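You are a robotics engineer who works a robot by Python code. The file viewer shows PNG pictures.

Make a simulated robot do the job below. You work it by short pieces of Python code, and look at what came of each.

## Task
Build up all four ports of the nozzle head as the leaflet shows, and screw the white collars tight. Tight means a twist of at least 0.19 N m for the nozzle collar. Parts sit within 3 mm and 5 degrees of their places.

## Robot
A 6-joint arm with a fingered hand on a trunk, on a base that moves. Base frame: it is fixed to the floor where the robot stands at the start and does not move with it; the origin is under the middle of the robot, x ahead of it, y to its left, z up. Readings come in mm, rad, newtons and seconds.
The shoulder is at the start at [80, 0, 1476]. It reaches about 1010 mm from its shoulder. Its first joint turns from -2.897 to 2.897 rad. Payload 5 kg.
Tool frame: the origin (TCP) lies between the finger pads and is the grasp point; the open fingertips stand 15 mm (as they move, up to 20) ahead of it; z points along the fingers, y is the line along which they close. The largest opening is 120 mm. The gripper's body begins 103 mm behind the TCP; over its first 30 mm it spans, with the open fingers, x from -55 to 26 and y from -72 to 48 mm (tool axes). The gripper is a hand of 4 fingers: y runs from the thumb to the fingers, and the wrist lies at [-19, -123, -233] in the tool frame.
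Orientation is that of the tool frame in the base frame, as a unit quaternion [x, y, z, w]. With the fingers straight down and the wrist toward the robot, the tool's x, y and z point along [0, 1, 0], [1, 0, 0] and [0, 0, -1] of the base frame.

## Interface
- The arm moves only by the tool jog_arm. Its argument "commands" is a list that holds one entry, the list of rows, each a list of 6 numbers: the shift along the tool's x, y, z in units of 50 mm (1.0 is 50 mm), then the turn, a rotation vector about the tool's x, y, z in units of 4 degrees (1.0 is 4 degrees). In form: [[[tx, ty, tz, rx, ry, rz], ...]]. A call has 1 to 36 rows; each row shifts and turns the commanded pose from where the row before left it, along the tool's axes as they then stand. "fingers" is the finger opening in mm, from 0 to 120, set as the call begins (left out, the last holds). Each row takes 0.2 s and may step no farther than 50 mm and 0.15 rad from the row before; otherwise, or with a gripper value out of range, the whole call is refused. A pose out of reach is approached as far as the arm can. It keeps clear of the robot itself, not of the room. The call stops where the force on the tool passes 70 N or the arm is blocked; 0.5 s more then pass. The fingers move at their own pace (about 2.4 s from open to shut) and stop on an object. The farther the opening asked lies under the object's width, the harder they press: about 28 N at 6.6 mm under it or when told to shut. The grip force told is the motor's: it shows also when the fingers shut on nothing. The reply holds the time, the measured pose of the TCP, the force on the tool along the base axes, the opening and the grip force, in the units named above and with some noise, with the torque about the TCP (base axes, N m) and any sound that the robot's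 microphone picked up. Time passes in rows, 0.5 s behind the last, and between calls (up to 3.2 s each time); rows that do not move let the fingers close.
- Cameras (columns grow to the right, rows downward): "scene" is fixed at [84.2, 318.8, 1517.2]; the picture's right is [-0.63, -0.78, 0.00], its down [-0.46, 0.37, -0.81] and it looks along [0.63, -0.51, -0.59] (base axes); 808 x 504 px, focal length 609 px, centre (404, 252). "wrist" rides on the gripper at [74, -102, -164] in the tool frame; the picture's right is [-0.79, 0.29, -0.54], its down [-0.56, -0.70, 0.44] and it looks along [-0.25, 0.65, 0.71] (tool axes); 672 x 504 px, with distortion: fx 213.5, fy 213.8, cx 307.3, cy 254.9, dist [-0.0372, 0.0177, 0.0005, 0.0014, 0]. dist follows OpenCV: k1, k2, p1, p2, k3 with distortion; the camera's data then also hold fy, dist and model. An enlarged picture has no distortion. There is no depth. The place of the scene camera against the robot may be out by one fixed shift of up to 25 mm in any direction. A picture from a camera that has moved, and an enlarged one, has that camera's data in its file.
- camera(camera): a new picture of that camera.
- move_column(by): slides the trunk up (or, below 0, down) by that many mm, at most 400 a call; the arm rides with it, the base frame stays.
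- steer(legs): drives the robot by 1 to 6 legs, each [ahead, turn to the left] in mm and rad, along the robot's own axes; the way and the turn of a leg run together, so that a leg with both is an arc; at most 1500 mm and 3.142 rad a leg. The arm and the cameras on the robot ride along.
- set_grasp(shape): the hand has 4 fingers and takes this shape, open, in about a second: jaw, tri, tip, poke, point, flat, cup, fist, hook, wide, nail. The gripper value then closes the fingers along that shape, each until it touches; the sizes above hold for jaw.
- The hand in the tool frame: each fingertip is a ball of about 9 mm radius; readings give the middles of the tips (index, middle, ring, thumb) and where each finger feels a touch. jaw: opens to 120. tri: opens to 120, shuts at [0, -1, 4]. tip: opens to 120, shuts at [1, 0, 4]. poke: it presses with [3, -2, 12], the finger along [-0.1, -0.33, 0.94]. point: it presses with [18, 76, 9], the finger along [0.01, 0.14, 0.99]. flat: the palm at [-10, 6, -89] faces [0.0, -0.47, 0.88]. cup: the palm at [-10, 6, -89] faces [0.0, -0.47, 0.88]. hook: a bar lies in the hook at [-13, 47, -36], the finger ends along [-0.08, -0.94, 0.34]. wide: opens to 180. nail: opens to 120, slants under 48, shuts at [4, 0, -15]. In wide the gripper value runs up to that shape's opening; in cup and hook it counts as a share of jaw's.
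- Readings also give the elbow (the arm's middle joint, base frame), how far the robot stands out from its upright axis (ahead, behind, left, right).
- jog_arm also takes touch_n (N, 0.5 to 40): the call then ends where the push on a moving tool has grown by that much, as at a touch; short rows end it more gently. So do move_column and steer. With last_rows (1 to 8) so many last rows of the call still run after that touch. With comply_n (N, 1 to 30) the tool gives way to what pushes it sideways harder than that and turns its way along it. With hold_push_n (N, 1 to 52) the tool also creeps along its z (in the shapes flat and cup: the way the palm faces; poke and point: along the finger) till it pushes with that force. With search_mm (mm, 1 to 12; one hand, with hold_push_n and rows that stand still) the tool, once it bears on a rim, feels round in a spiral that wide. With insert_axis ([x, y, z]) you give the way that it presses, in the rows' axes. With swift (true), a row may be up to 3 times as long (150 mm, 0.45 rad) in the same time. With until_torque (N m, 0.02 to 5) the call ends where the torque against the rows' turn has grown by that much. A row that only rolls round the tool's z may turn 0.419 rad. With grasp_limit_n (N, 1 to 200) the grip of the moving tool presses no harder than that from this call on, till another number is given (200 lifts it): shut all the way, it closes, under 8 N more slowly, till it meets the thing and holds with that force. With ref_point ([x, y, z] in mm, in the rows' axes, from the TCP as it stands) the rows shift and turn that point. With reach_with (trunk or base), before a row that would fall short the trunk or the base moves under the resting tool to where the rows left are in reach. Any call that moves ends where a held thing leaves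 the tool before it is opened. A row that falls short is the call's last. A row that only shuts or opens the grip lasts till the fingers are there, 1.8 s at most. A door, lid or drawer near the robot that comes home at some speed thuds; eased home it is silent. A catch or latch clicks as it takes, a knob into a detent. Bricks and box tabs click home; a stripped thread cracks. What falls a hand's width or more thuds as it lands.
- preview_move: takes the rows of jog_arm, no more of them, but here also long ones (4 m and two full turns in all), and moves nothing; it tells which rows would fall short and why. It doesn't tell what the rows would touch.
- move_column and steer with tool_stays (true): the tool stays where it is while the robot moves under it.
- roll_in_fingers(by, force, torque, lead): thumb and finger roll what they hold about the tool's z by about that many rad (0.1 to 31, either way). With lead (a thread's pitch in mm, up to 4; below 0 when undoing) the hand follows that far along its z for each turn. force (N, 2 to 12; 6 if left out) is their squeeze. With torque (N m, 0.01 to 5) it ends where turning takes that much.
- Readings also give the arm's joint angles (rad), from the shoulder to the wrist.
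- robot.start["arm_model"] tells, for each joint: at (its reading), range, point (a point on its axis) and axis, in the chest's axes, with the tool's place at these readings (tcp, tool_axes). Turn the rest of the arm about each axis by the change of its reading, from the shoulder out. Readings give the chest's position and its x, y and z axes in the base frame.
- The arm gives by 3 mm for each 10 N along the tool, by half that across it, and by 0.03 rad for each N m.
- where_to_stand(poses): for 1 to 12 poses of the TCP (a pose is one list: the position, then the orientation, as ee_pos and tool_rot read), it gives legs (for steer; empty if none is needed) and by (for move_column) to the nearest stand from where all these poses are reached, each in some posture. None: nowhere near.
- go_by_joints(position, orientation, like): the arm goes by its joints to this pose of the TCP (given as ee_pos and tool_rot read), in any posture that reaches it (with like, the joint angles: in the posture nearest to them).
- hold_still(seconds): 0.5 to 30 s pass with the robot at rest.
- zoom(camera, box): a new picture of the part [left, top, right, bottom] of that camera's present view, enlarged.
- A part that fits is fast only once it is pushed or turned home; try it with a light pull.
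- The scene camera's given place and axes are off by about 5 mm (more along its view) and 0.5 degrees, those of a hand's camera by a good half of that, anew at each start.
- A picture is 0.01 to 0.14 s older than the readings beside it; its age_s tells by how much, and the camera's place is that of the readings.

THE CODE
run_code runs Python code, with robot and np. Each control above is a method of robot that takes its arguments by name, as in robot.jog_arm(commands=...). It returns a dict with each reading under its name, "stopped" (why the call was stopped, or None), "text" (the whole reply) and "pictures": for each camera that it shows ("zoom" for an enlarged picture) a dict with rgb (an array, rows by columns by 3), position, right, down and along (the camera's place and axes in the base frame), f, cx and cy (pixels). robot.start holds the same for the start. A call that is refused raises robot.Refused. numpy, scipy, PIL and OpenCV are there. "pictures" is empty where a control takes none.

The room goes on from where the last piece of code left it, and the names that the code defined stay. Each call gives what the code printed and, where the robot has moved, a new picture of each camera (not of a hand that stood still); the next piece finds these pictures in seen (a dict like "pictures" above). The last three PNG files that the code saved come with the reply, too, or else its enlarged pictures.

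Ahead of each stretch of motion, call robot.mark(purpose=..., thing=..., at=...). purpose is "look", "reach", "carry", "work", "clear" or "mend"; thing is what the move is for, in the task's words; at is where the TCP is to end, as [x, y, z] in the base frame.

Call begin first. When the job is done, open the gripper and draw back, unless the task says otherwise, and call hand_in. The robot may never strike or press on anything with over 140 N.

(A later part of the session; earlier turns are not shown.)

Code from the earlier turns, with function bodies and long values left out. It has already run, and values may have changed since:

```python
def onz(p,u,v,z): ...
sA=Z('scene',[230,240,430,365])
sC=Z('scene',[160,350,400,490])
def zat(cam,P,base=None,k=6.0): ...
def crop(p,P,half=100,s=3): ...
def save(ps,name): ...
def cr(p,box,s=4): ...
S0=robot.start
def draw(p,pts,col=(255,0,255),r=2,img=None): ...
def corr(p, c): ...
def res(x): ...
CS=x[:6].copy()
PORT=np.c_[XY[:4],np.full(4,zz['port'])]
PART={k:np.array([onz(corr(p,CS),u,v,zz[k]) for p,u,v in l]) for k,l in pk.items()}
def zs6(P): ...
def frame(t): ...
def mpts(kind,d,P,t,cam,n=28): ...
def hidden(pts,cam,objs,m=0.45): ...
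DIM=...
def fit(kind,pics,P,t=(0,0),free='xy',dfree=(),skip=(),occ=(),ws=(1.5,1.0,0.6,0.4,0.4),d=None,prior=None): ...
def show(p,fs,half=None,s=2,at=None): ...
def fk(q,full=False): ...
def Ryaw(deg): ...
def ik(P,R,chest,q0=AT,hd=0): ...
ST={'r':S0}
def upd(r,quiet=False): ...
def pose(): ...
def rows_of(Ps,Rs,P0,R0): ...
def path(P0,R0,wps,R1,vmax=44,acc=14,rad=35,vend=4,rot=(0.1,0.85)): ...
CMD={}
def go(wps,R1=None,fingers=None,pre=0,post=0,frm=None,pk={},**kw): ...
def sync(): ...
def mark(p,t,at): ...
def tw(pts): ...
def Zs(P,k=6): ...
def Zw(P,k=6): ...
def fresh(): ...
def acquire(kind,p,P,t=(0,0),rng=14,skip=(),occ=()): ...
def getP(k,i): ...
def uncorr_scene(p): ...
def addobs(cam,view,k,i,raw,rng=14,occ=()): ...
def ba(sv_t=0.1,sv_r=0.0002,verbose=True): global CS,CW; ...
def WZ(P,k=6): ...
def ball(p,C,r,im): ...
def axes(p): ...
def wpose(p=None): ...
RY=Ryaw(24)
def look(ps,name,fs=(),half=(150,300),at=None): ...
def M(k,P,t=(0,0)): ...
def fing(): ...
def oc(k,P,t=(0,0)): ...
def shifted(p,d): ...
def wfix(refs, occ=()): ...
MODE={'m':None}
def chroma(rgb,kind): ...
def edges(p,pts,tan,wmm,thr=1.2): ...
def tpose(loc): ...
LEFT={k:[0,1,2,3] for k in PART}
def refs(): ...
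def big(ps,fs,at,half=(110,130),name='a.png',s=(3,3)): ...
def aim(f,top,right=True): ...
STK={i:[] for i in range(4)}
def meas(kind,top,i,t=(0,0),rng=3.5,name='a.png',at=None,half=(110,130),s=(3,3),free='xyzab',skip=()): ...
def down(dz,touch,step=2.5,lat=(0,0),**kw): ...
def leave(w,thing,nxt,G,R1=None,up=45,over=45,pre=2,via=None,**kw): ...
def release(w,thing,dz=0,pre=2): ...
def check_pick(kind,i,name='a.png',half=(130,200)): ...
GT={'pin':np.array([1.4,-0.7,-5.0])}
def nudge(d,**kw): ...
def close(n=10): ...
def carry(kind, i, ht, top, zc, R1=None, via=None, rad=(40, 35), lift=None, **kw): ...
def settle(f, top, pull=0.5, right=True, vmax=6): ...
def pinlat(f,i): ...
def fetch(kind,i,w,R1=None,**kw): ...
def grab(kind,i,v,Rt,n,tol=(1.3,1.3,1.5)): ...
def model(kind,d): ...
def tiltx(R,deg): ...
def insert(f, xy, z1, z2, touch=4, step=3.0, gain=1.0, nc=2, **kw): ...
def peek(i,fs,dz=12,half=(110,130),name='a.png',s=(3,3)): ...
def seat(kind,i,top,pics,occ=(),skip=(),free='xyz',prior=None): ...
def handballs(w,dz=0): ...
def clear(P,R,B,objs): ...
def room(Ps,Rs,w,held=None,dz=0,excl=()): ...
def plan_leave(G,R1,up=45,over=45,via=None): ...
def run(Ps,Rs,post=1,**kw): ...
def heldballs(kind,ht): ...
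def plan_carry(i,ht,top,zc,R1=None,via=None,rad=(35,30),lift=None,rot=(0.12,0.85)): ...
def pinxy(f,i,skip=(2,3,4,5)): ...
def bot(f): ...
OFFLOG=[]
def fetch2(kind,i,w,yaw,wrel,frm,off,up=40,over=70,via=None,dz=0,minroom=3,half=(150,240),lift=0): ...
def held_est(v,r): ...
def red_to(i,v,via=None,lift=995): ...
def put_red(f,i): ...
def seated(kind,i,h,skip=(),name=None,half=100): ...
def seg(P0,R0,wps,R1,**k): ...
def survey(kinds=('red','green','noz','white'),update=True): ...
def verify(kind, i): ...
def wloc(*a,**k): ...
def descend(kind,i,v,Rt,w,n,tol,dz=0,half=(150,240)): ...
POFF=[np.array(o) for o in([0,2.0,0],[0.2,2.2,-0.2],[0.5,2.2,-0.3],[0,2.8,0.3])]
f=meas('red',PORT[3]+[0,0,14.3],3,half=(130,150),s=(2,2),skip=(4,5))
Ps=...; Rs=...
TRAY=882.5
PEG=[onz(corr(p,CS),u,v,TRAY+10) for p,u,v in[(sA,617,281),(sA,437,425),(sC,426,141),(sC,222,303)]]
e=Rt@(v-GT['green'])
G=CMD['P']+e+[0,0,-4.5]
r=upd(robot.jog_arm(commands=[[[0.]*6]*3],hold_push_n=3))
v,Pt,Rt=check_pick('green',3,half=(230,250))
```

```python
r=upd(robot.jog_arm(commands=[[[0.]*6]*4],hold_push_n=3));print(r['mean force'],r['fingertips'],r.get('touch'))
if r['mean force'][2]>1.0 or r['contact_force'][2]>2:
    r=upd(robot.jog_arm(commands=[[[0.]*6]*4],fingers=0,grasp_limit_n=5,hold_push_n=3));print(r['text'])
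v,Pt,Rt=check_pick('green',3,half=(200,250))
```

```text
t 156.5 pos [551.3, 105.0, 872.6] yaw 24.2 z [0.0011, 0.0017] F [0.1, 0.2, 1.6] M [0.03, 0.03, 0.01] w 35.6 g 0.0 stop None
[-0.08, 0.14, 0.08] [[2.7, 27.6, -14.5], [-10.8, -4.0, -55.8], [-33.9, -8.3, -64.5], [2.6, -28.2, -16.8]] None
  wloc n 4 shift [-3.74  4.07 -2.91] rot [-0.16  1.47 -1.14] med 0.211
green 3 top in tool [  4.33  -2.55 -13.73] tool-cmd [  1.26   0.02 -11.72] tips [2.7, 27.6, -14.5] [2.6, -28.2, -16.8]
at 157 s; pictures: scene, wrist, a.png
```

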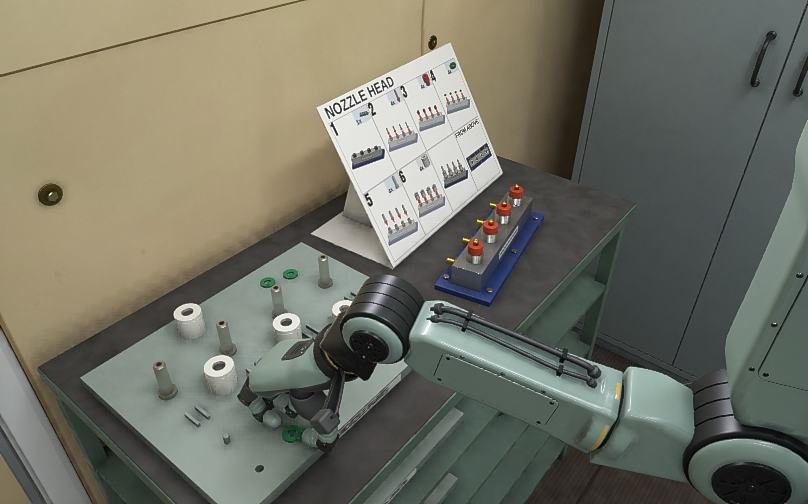

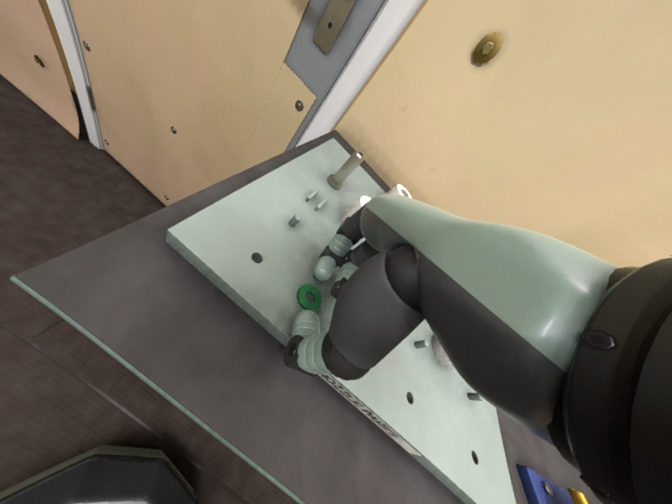

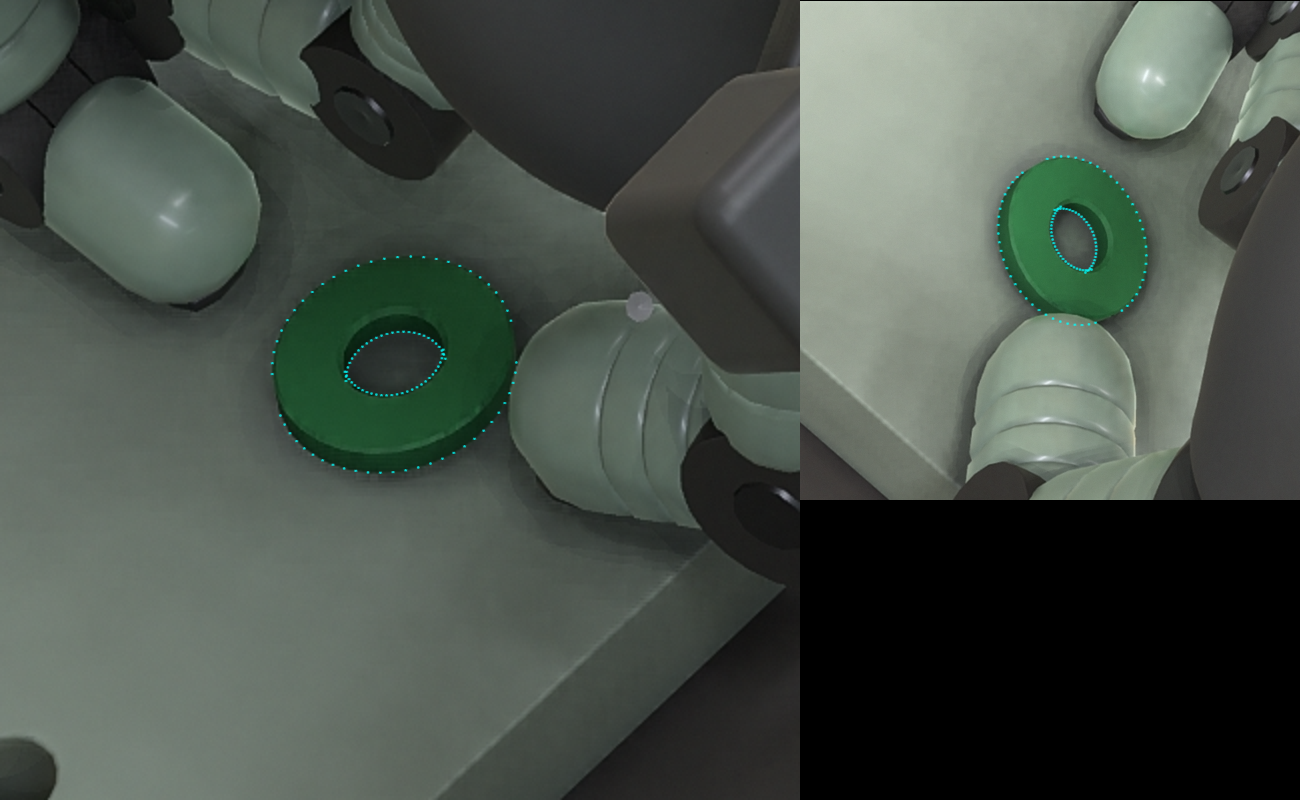

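```python
r=upd(robot.jog_arm(commands=[[[0.]*6]*4],hold_push_n=3));print(r['mean force'],r['fingertips'],r.get('touch'))
if r['mean force'][2]>1.0 or r['contact_force'][2]>2:
    r=upd(robot.jog_arm(commands=[[[0.]*6]*4],fingers=0,grasp_limit_n=5,hold_push_n=3));print(r['text'])
fresh();C=PART['green'][3];big([Zs(C),Zw(C)],[M('green',C)],C,half=(200,200),s=(2,2));
```

```text
t 157.7 pos [551.6, 105.3, 872.1] yaw 24.1 z [0.0016, 0.0061] F [0.4, 0.2, 5.5] M [0.06, -0.08, 0.02] w 35.4 g 0.1 stop None
[0.32, -0.1, 2.9] [[3.0, 26.4, -14.8], [-10.8, -4.0, -55.8], [-33.9, -8.3, -64.5], [2.6, -28.2, -16.8]] [[8.4, 21.2, -5.5], None, None, None]
t 160.0 pos [551.0, 105.2, 872.3] yaw 24.2 z [0.0017, -0.0011] F [-0.1, -0.7, 3.2] M [0.01, -0.02, 0.01] w 18.8 g 4.5 stop None
clock: 160.0
ee_pos: [551.0, 105.2, 872.3]
tool_rot: [0.543, 0.84, 0.0, 0.001]
contact_force: [-0.1, -0.7, 3.2]
mean force: [-0.13, -0.24, 3.25]
moment: [0.01, -0.02, 0.01]
width: 18.8
gripper_force: 4.5
shape: nail
fingertips: [[4.1, 16.8, -15.3], [-10.5, -4.2, -67.6], [-32.9, -6.5, -75.3], [3.0, -20.6, -16.8]]
touch: [[4.4, 10.5, -8.6], -, -, [3.2, -14.1, -9.1]]
joint angles: [-0.501, -0.12, 0.0, 1.916, -0.089, -1.155, 0.145]
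elbow: [157.3, -143.2, 1066.5]
joints allow a turn about the tool's z of: [1.571, -2.094]
trunk travel left (down, up): [-755.0, 85.0]
robot x, y, heading: [88.0, -140.0, 0.061]
stands out: [542.0, 296.0, 338.0, 338.0]
chest position: [86.2, -141.3, 1474.9]
chest axes: [[0.9983, 0.0578, 0.0002], [-0.0578, 0.9983, 0.0001], [-0.0002, -0.0001, 1.0]]
at 160 s; pictures: scene, wrist, a.png
```

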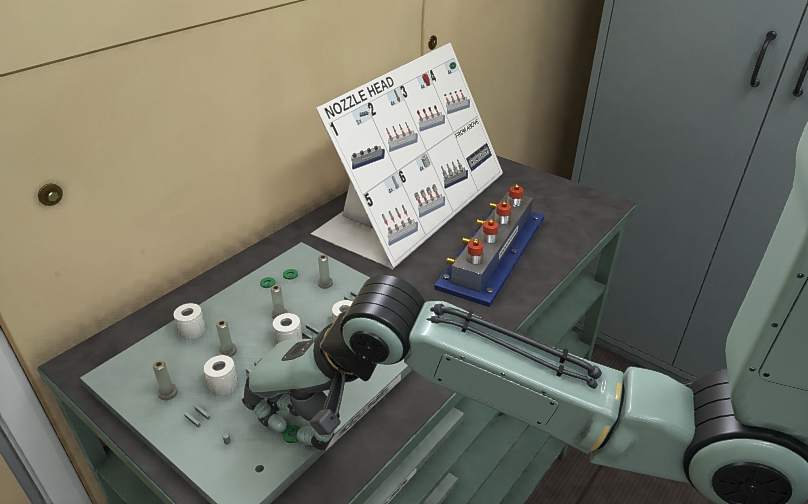

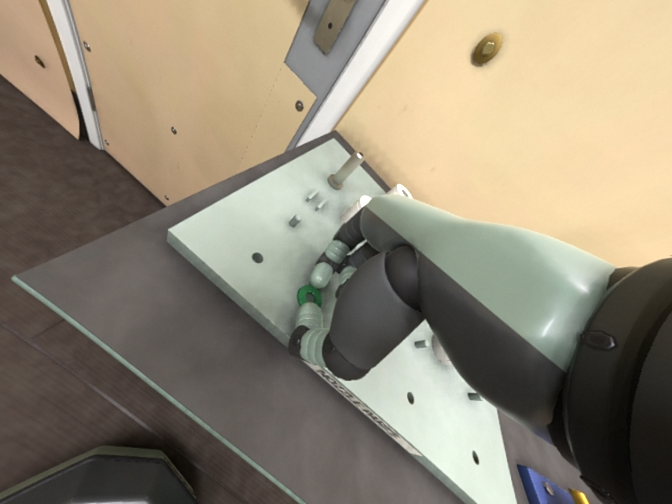

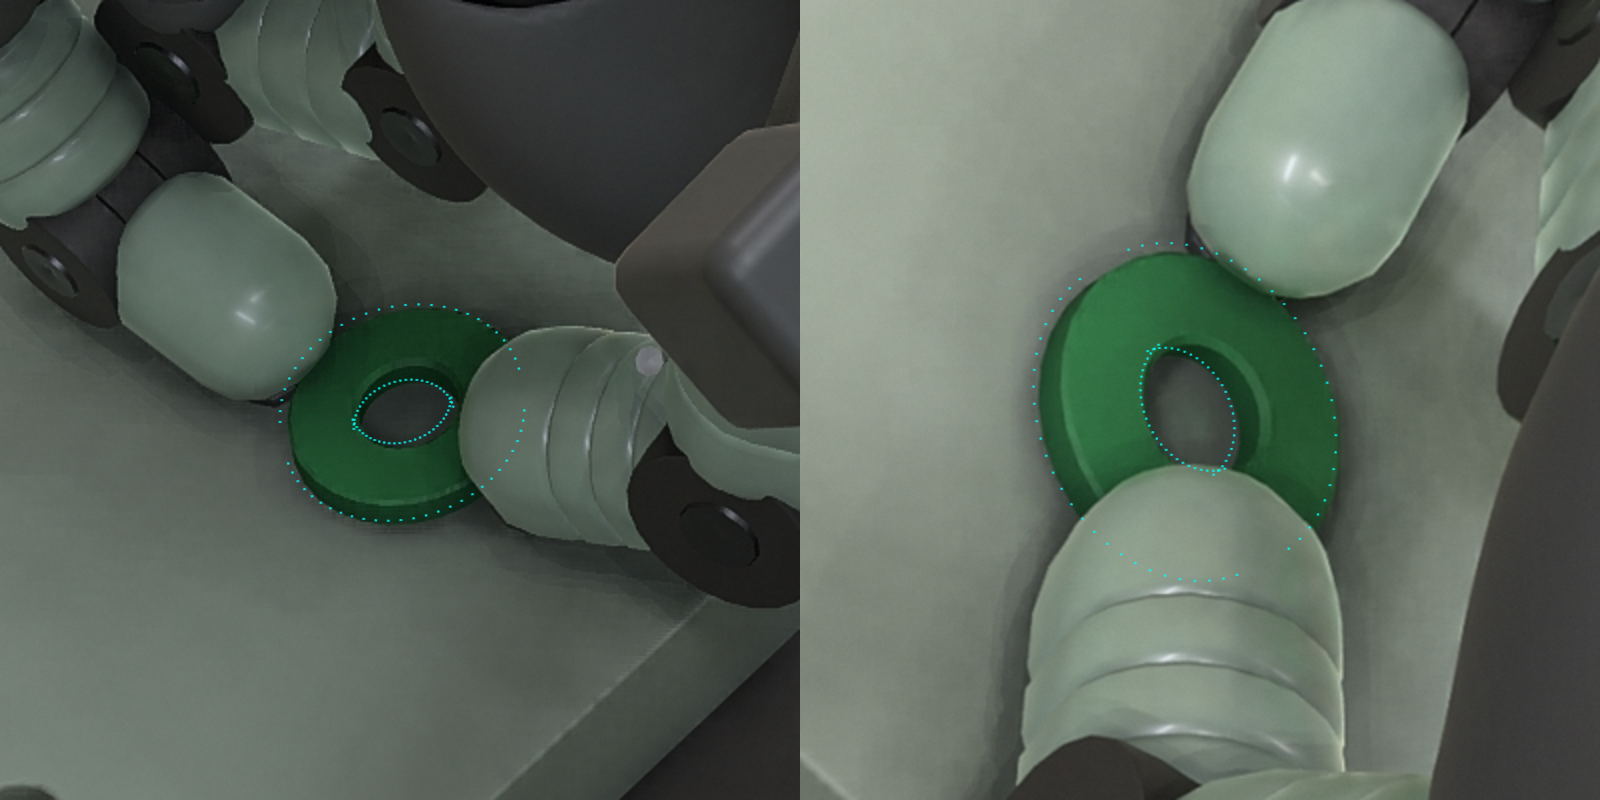

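```python
LEFT['green'].remove(3)
CMD['P'][2]=871.5
def green_to(i,ht,via=None,lift=975,zc=985):
    top=PORT[i]+[0,0,22.3+3.5+7];P0=CMD['P'].copy();R0=CMD['R'];R1=RY;H=top-R1@ht-POFF[i]
    P1=P0+[0,0,24];wps=[np.r_[P0[:2],lift]]+([] if via is None else via)+[np.r_[H[:2],max(zc,H[2]+25)],H]
    Pq,Rq=path(P1,R0,wps,R1,acc=9,vmax=40,rad=[30]+[70]*(len(wps)-3)+[25],vend=3,rot=(0.15,0.85))
    Ps=[P0+[0,0,h] for h in(0,8,16,24)]+Pq;Rs=[R0]*4+Rq
    if room(Ps[3:],Rs[3:],24,dz=-18,held=heldballs('green',ht),excl=[('port',i)])>3:
        mark('carry','green washer',H);r=run(Ps,Rs);print(r['fingertips'],r.get('touch'))
        return meas('green',top,i,rng=6,half=(130,150),s=(3,3))
_fing=fing
def fing():
    if ST['r']['shape']!='nail' or ST['r']['width']>50:return _fing()
    P,R=wpose();ft=np.array(ST['r']['fingertips'])+[0.5,-1.3,-2.5];W=lambda v:P+R@v
    return [('caps',9.0,W(ft[0]),W(ft[0]+[0,16,-10])),('caps',10.3,W(ft[3]),W(ft[3]+[0,-24,-4])),('caps',12.5,W(ft[3]+[0,-26,-6]),W(ft[3]+[2,-28,-40])),('caps',24,W(ft[3]+[3,-28,-58]),W(ft[3]+[3,-30,-95]))]
f=green_to(0,np.array([4.4,-3.0,-13.5]))
```

```text
room: leaflet (126, array([ 647., -303.,  949.])) parts (41, 'pin', array([ 647., -303.,  949.])) held (44, 'red', array([ 647., -303.,  950.]))
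t 164.8 pos [648.1, -303.8, 948.8] yaw 24.2 z [0.0, 0.0] F [-0.4, -0.4, -1.2] M [-0.03, 0.0, -0.02] w 17.5 g 5.4 stop None
   rows 23 meas-cmd [ 0.66 -1.12 -0.24]
[[4.1, 16.8, -15.3], [-10.5, -4.2, -67.6], [-32.5, -6.5, -76.2], [3.4, -21.3, -16.0]] [[2.9, 10.4, -8.6], None, None, [3.9, -13.2, -6.2]]
  wloc n 6 shift [-0.38  0.08 -0.2 ] rot [-0.04 -0.08  0.02] med 0.053
green top-port [ 1.91 -2.19 32.1 ] bottom-port [ 1.88 -2.12 28.63] tilt [1.15 0.54] n 163 good 0.99 | in tool [  3.89  -3.25 -12.66] tool-cmd [1.95 0.41 0.15]
at 165 s; pictures: scene, wrist, a.png
```

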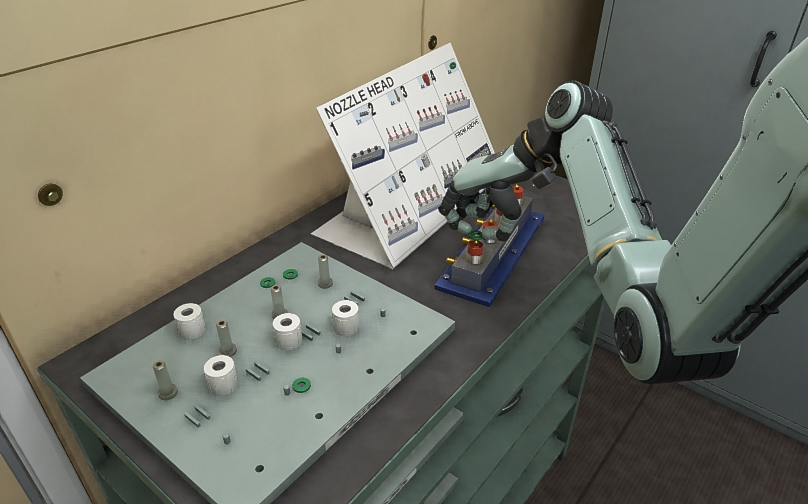

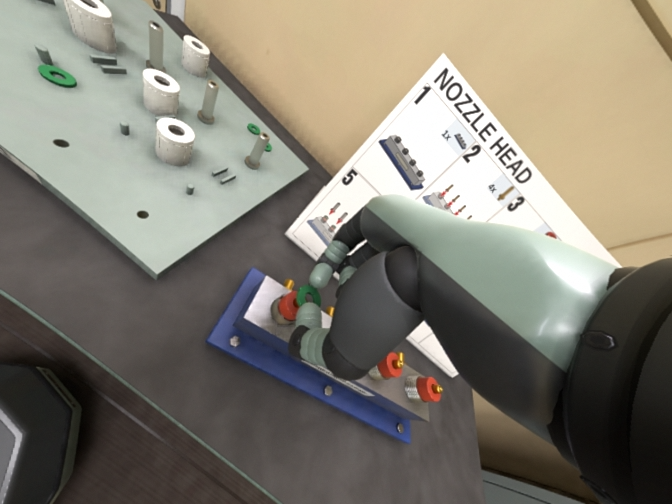

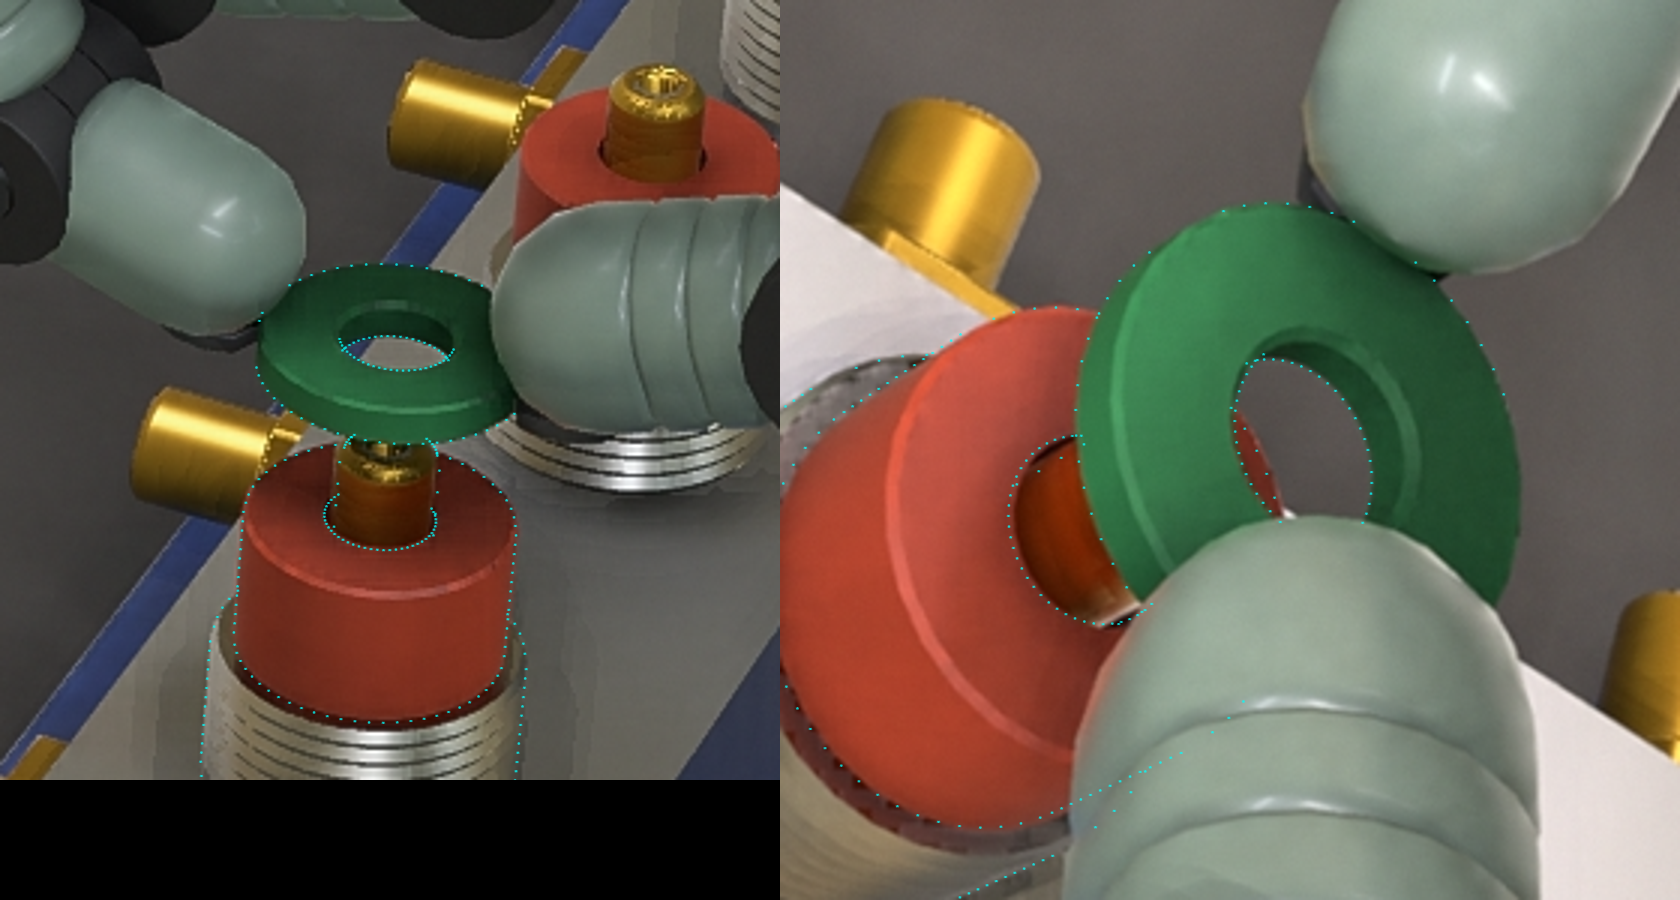

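```python
def pin_scene(f,i):
    oo=[oc(f['kind'],f['P'],f['t'])]+fing()+[oc(*e) for e in STK[i][1:]]
    MODE['m']=None
    try:g=fit('pin',list(f['pics']),STK[i][0][1],free='xy',occ=oo,skip=(2,3,4,5),prior=np.r_[1.0,1.0,.02,np.ones(8)],ws=(0.7,0.5,0.35))
    except Exception as e:return STK[i][0][1]
    print('  pin',g['P']-PORT[i],g['n'],round(g['good'],2))
    if g['good']>0.55 and g['n']>12 and np.linalg.norm((g['P']-PORT[i])[:2])<0.9:STK[i][0]=('pin',g['P'])
    return STK[i][0][1]
def put_green(f,i):
    z=PORT[i][2];OFFLOG.append((i,f['Pt']-CMD['P']));xy=PORT[i]+0.7*(pin_scene(f,i)-PORT[i])
    if np.linalg.norm((bot(f)-xy)[:2])>1.2:
        top=np.r_[xy[:2],z+22.3+3.5+2];settle(f,top,pull=0.15,right=np.linalg.norm(f['t'])>0.04);f=meas('green',top,i,half=(130,150),s=(2,2))
    if np.linalg.norm((bot(f)-xy)[:2])<1.25 and f['good']>0.7:
        oz=(f['Pt']-CMD['P'])[2];g=dict(f)
        r=insert(g,xy,z+22.3+3.5+0.5,z+14.4+3.5+0.1,step=2.0,nc=1 if f['P'][2]<z+29.5 else 2,touch=3,gain=1.0 if np.linalg.norm(f['t'])>0.04 else 0.0)
        top=np.r_[xy[:2],z+18+max(0,pose()[0][2]-CMD['P'][2]-oz-1)];f=meas('green',top,i,half=(130,150),s=(2,2),name='b.png')
        if r['stopped']:CMD['P'][2]=f['Pt'][2]-oz
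        return f
    print('not inserted');return f
f=put_green(f,0)
```

```text
pin [-0.47 -0.   22.3 ] 28 0.61
t 165.7 pos [646.0, -301.6, 945.6] yaw 24.2 z [-0.0011, -0.0017] F [-0.4, 0.6, -1.2] M [0.0, 0.01, -0.02] w 17.5 g 4.8 stop None
   rows 3 meas-cmd [ 0.64 -0.98  0.85] [-0.1   0.06  0.24]
  wloc n 5 shift [-0.9   1.13  1.96] rot [0.   0.   0.04] med 0.064
green top-port [-1.62  0.91 29.43] bottom-port [-1.59  1.04 25.95] tilt [ 2.16 -0.53] n 162 good 0.93 | in tool [  4.64  -3.61 -12.79] tool-cmd [1.15 0.91 1.64]
not inserted
at 166 s; pictures: scene, wrist, a.png
```

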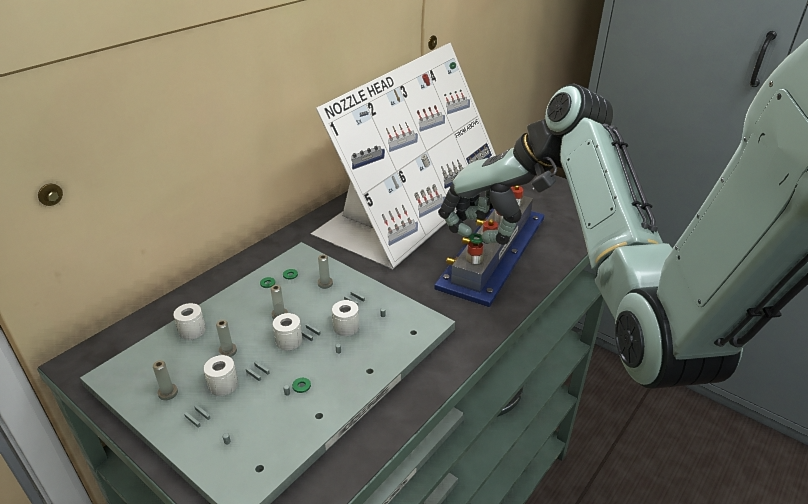

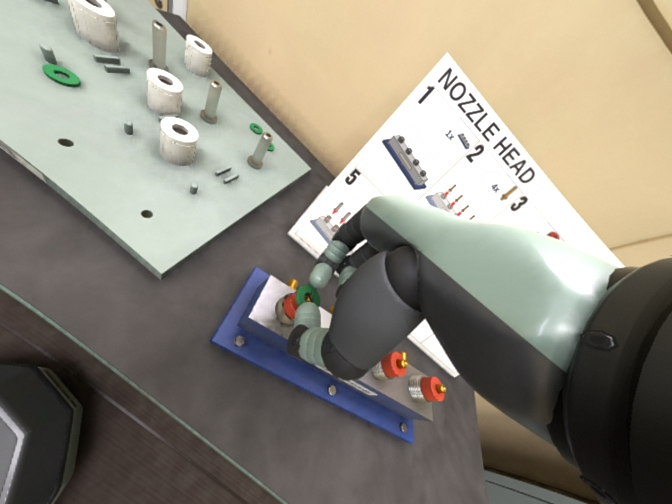

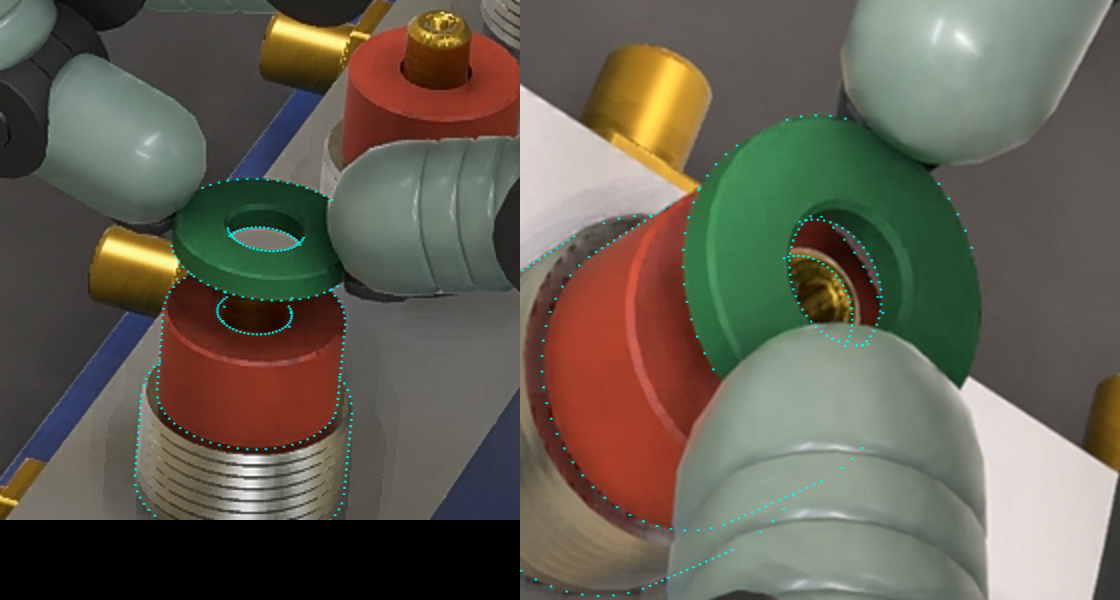

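```python
RH=14.42
def red_ref(i,occ):
    p=Zs(PORT[i]+[0,0,8]);oo=list(occ)+[oc('port',PORT[i])]+[oc(*e) for e in STK[i] if e[0]!='red'];MODE['m']='red'
    try:g=fit('red',[p],np.r_[STK[i][1][1][:2],PORT[i][2]+RH],free='xy',occ=oo,skip=(4,5),ws=(0.8,0.5,0.35,0.3))
    finally:MODE['m']=None
    if g['good']>0.7 and g['n']>35:STK[i][1]=('red',g['P'])
    print('  red',i,g['P']-PORT[i],g['n'],round(g['good'],2))
def anchor(b,i,occ):
    oo=list(occ)+[oc('port',PORT[i])]+[oc(*e) for e in STK[i] if e[0]!='red'];Pk=STK[i][1][1];MODE['m']='red'
    try:g=fit('red',[b],Pk,free='xyz',occ=oo,skip=(4,5),ws=(1.5,1.0,0.6,0.35,0.3),prior=np.r_[.3,.3,.3,np.ones(7)])
    finally:MODE['m']=None
    v=Pk-b['position'];v/=np.linalg.norm(v);e=Pk-g['P'];e-=v*(v@e);print('  anchor',e,g['n'],round(g['good'],2))
    return e if g['good']>0.6 and g['n']>20 else np.zeros(3)
_meas=meas
def meas(kind,top,i,name='a.png',half=(110,130),s=(3,3),skip=(),free='xyzab',**k):
    f=_meas(kind,top,i,name=name,half=half,s=s,skip=skip,free=free,**k)
    if len(STK[i])<2:return f
    a,b=f['pics'];oo=[oc(kind,f['P'],f['t'])]+fing()
    red_ref(i,oo);e=anchor(b,i,oo);b=shifted(b,e);MODE['m']=kind
    try:g=fit(kind,[a,b],f['P'],f['t'],free=free,occ=f['occ'],skip=skip,ws=(0.8,0.5,0.35,0.3))
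    finally:MODE['m']=None
    g['Pt'],g['Rt'],g['pics']=f['Pt']+e,f['Rt'],(a,b);L=-min(a_[2] for a_ in model(kind,DIM[kind])[0])
    print('=>',kind,'top-port',g['P']-PORT[i],'bottom-port',bot(g)-PORT[i],'tilt',np.degrees(g['t']),'n',g['n'],'good %.2f'%g['good'],'| in tool',g['Rt'].T@(g['P']-g['Pt']),'tool-cmd',g['Pt']-CMD['P'])
    C=k.get('at');C=np.array(top)+[0,0,-L/2-3] if C is None else C
    big([a,b],[g,M('port',PORT[i])]+[M(*e_) for e_ in STK[i]],C,half=half,name=name,s=s);return g
f=meas('green',f['P'],0,half=(130,150),s=(3,3));print(pin_scene(f,0)-PORT[0])
```

```text
wloc n 5 shift [-0.9   1.15  1.97] rot [-0.    0.    0.04] med 0.065
green top-port [-1.59  0.89 29.42] bottom-port [-1.55  1.03 25.94] tilt [ 2.24 -0.6 ] n 161 good 0.96 | in tool [  4.6   -3.58 -12.77] tool-cmd [1.15 0.91 1.64]
  red 0 [-1.22  1.25 14.42] 91 0.56
  anchor [-0.13  0.04 -0.1 ] 45 0.96
=> green top-port [-1.79  0.98 29.52] bottom-port [-1.76  1.11 26.05] tilt [ 2.08 -0.49] n 162 good 0.92 | in tool [  4.68  -3.64 -12.98] tool-cmd [1.02 0.96 1.55]
  pin [-0.49 -0.01 22.3 ] 26 0.77
[-0.49 -0.01 22.3 ]
at 166 s; pictures: a.png
```

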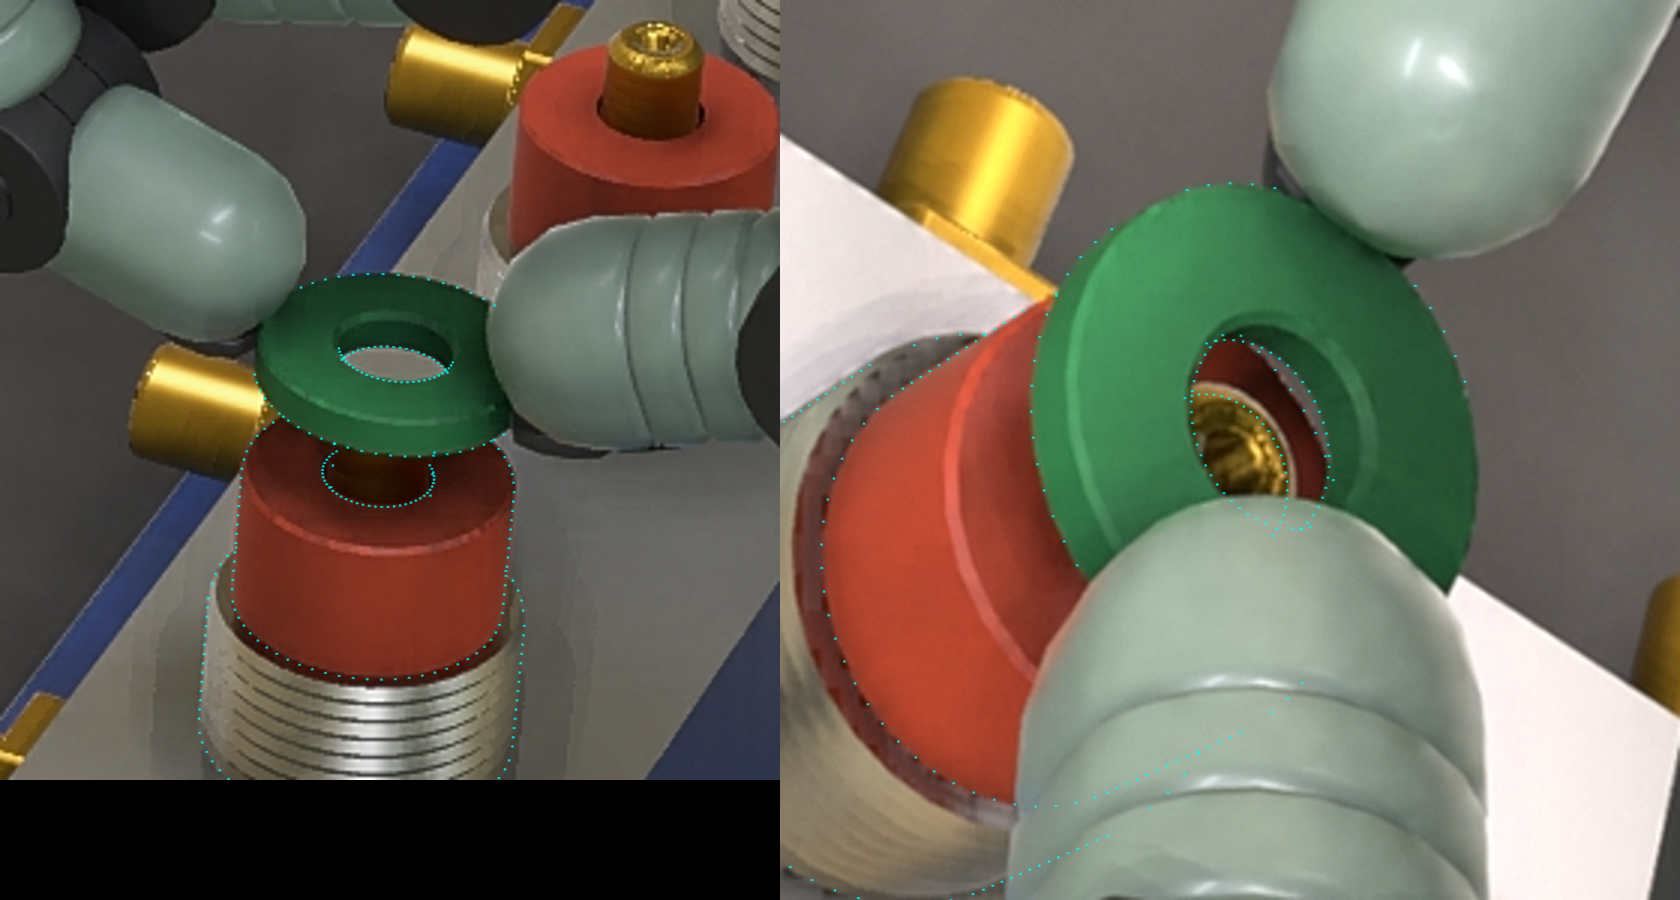

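```python
def red_ref(i,occ):
    p=Zs(PORT[i]+[0,0,8]);oo=list(occ)+[oc('port',PORT[i])]+[oc(*e) for e in STK[i] if e[0]!='red'];MODE['m']=None
    g=fit('red',[p],np.r_[STK[i][1][1][:2],PORT[i][2]+RH],free='xy',occ=oo,skip=(3,4,5),ws=(0.6,0.4,0.3))
    if g['good']>0.7 and g['n']>25 and np.linalg.norm((g['P']-PORT[i])[:2])<0.9:STK[i][1]=('red',g['P'])
    print('  red',i,g['P']-PORT[i],g['n'],round(g['good'],2))
def lower_green(f,i,xy):
    z=PORT[i][2];oz=(f['Pt']-CMD['P'])[2]
    r=insert(f,xy,z+22.3+3.5+1.0,z+14.4+3.5+0.0,step=2.0,nc=1 if np.linalg.norm((bot(f)-xy)[:2])<1 and f['P'][2]<z+30 else 2,touch=3,gain=1.0 if np.linalg.norm(f['t'])>0.045 else 0.0)
    top=np.r_[xy[:2],z+18+max(0,pose()[0][2]-CMD['P'][2]-oz-1)];f=meas('green',top,i,half=(130,150),s=(2,2),name='b.png')
    if r['stopped']:CMD['P'][2]=f['Pt'][2]-oz
    return f
f=lower_green(f,0,PORT[0]+[-0.35,0.0,0])
```

```text
t 167.9 pos [645.6, -301.2, 934.0] yaw 24.2 z [-0.0011, -0.0017] F [-0.3, 0.1, 0.1] M [0.06, 0.03, -0.01] w 17.6 g 4.9 stop stopped in row 7: the force on the tool changed by as much as was asked; the commanded pose now lies on the row's line, as far along as the tool got
   meas-cmd [-1.17  0.52  0.88] [5.2, 16.5, -15.2] [4.0, -21.0, -15.5] [[2.9, 10.6, -7.7], None, None, [5.6, -13.7, -7.0]]
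clock: 167.9
ee_pos: [645.6, -301.2, 934.0]
tool_rot: [0.543, 0.84, -0.001, 0.0]
contact_force: [-0.3, 0.1, 0.1]
moment: [0.06, 0.03, -0.01]
width: 17.6
gripper_force: 4.9
shape: nail
fingertips: [[5.2, 16.5, -15.2], [-10.5, -4.2, -67.6], [-32.5, -6.5, -76.2], [4.0, -21.0, -15.5]]
touch: [[2.9, 10.6, -7.7], -, -, [5.6, -13.7, -7.0]]
joint angles: [0.611, 0.178, 0.0, 1.761, 0.522, -1.545, -0.881]
elbow: [257.9, -195.1, 1078.9]
joints allow a turn about the tool's z of: [2.269, -1.047]
trunk travel left (down, up): [-755.0, 85.0]
robot x, y, heading: [88.1, -140.0, 0.061]
stands out: [614.0, 296.0, 338.0, 338.0]
chest position: [86.5, -141.3, 1474.8]
chest axes: [[0.9983, 0.0578, 0.0], [-0.0578, 0.9983, 0.0], [0.0, 0.0, 1.0]]
stopped in row 7: the force on the tool changed by as much as was asked; the commanded pose now lies on the row's line, as far along as the tool got
  wloc n 6 shift [-0.17  0.38  0.49] rot [-0.04  0.07 -0.06] med 0.057
green top-port [-1.02  1.02 18.11] bottom-port [-0.97  1.04 14.63] tilt [ 0.43 -0.75] n 123 good 0.93 | in tool [  4.67  -3.51 -12.73] tool-cmd [0.25 2.05 2.  ]
  red 0 [ 0.21  0.22 14.42] 31 0.68
  anchor [-0.02 -0.48  0.06] 38 0.82
=> green top-port [-0.58  0.5  17.63] bottom-port [-0.53  0.52 14.15] tilt [ 0.35 -0.81] n 124 good 0.87 | in tool [  4.45  -3.11 -12.19] tool-cmd [0.23 1.56 2.06]
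at 168 s; pictures: scene, wrist, b.png
```

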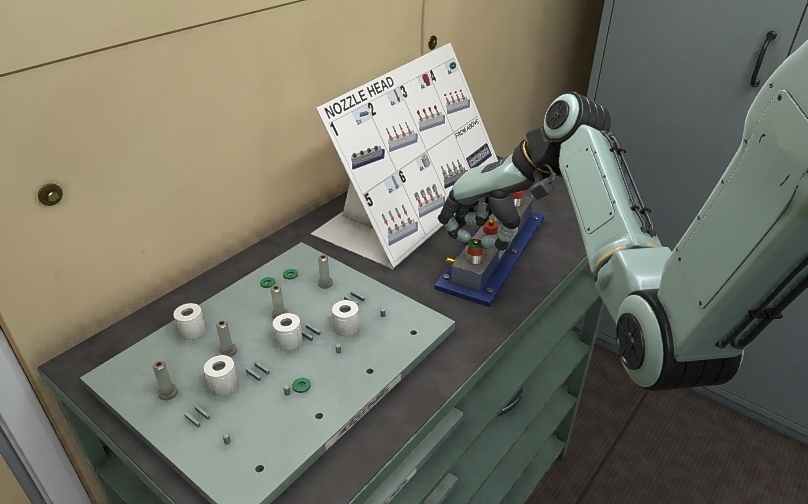

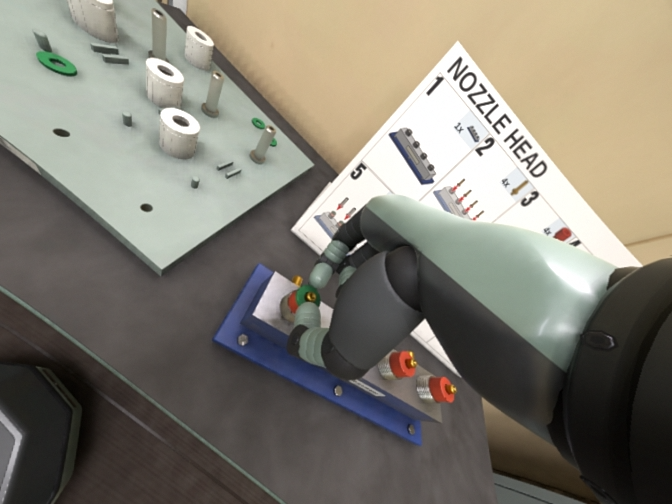

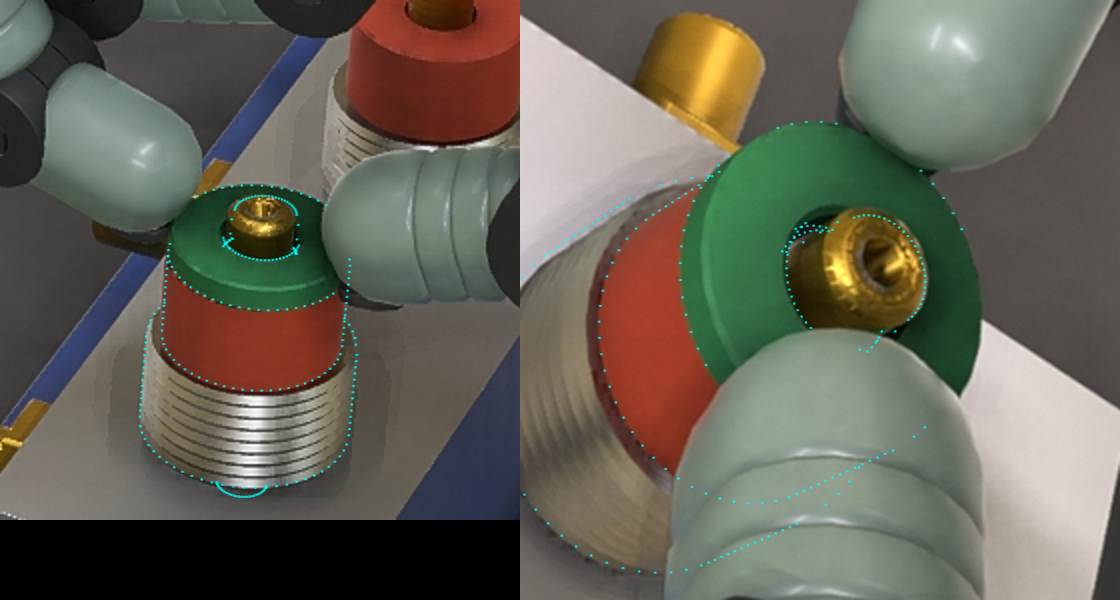

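```python
STK[0].append(('green',np.r_[f['P'][:2],PORT[0][2]+17.9]))
_handballs=handballs
def handballs(w,dz=0):
    if dz==0:return _handballs(w)
    h=w/2;segs=[((4,h+8,-18),(5,h+26,-28),9.3),((5,h+26,-28),(6,h+27,-56),10),((6,h+27,-56),(8,h+18,-88),11),
      ((3.5,-h-11,-20),(3,-h-37,-26),10.5),((3,-h-37,-28),(4,-h-39,-60),13),((4,-h-38,-70),(3,-h-28,-100),21)]
    B=[np.r_[np.array(a)*(1-u)+np.array(b)*u,r] for a,b,r in segs for u in np.linspace(0,1,6)]
    return np.vstack([B,_handballs(w)[36:]+[0,0,-2.5,0]])
_model2=model
def model(kind,d):
    if kind=='peg':return [(0,3.3,-11,1)],[]
    return _model2(kind,d)
DIM['peg']=[];GT['green']=np.array([4.3,-2.3,-13.5])
for i in(2,1,0):
    objs=[(k,PART[k][j]) for k in PART for j in LEFT[k] if k!='green']+[('peg',p) for p in PEG]
    print(i,' '.join('%d:%.0f'%(y,clear(PART['green'][i]-Ryaw(y)@GT['green'],Ryaw(y),handballs(35,-1),objs)[0]) for y in range(-50,80,10)))
v,Pt,Rt=fetch2('green',2,35,0,35,0,np.array([0.5,0.7,-0.5]),up=40,over=55,dz=-1,lift=22)
```

```text
2 -50:6 -40:10 -30:13 -20:16 -10:18 0:17 10:10 20:7 30:8 40:7 50:3 60:-0 70:-4
1 -50:22 -40:14 -30:8 -20:4 -10:5 0:9 10:16 20:25 30:20 40:15 50:13 60:15 70:20
0 -50:10 -40:14 -30:18 -20:23 -10:13 0:4 10:-5 20:-12 30:-15 40:-11 50:-4 60:5 70:14
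  room: leaflet (111, array([ 647., -302.,  934.])) parts (22, 'white', array([611.,  52., 898.])) held (999,)
t 169.4 pos [645.6, -301.2, 933.8] yaw 24.2 z [-0.0011, -0.0017] F [-0.5, 0.3, -0.2] M [-0.01, -0.02, -0.04] w 35.4 g 0.0 stop None
t 172.8 pos [611.6, 53.1, 895.5] yaw 0.2 z [-0.0028, -0.0028] F [-0.7, 0.6, -0.3] M [-0.03, 0.0, 0.01] w 35.4 g 0.1 stop None
   rows 16 meas-cmd [0.48 0.86 0.7 ]
  wloc n 6 shift [-0.53 -1.05  0.  ] rot [-0.06  0.03 -0.02] med 0.067
green 2 top in tool [ 4.97 -2.67  8.4 ] tool-cmd [ 0.9   0.07 -0.58] tips [2.9, 27.2, -14.6] [2.6, -27.8, -17.6]
at 173 s; pictures: scene, wrist, a.png
```

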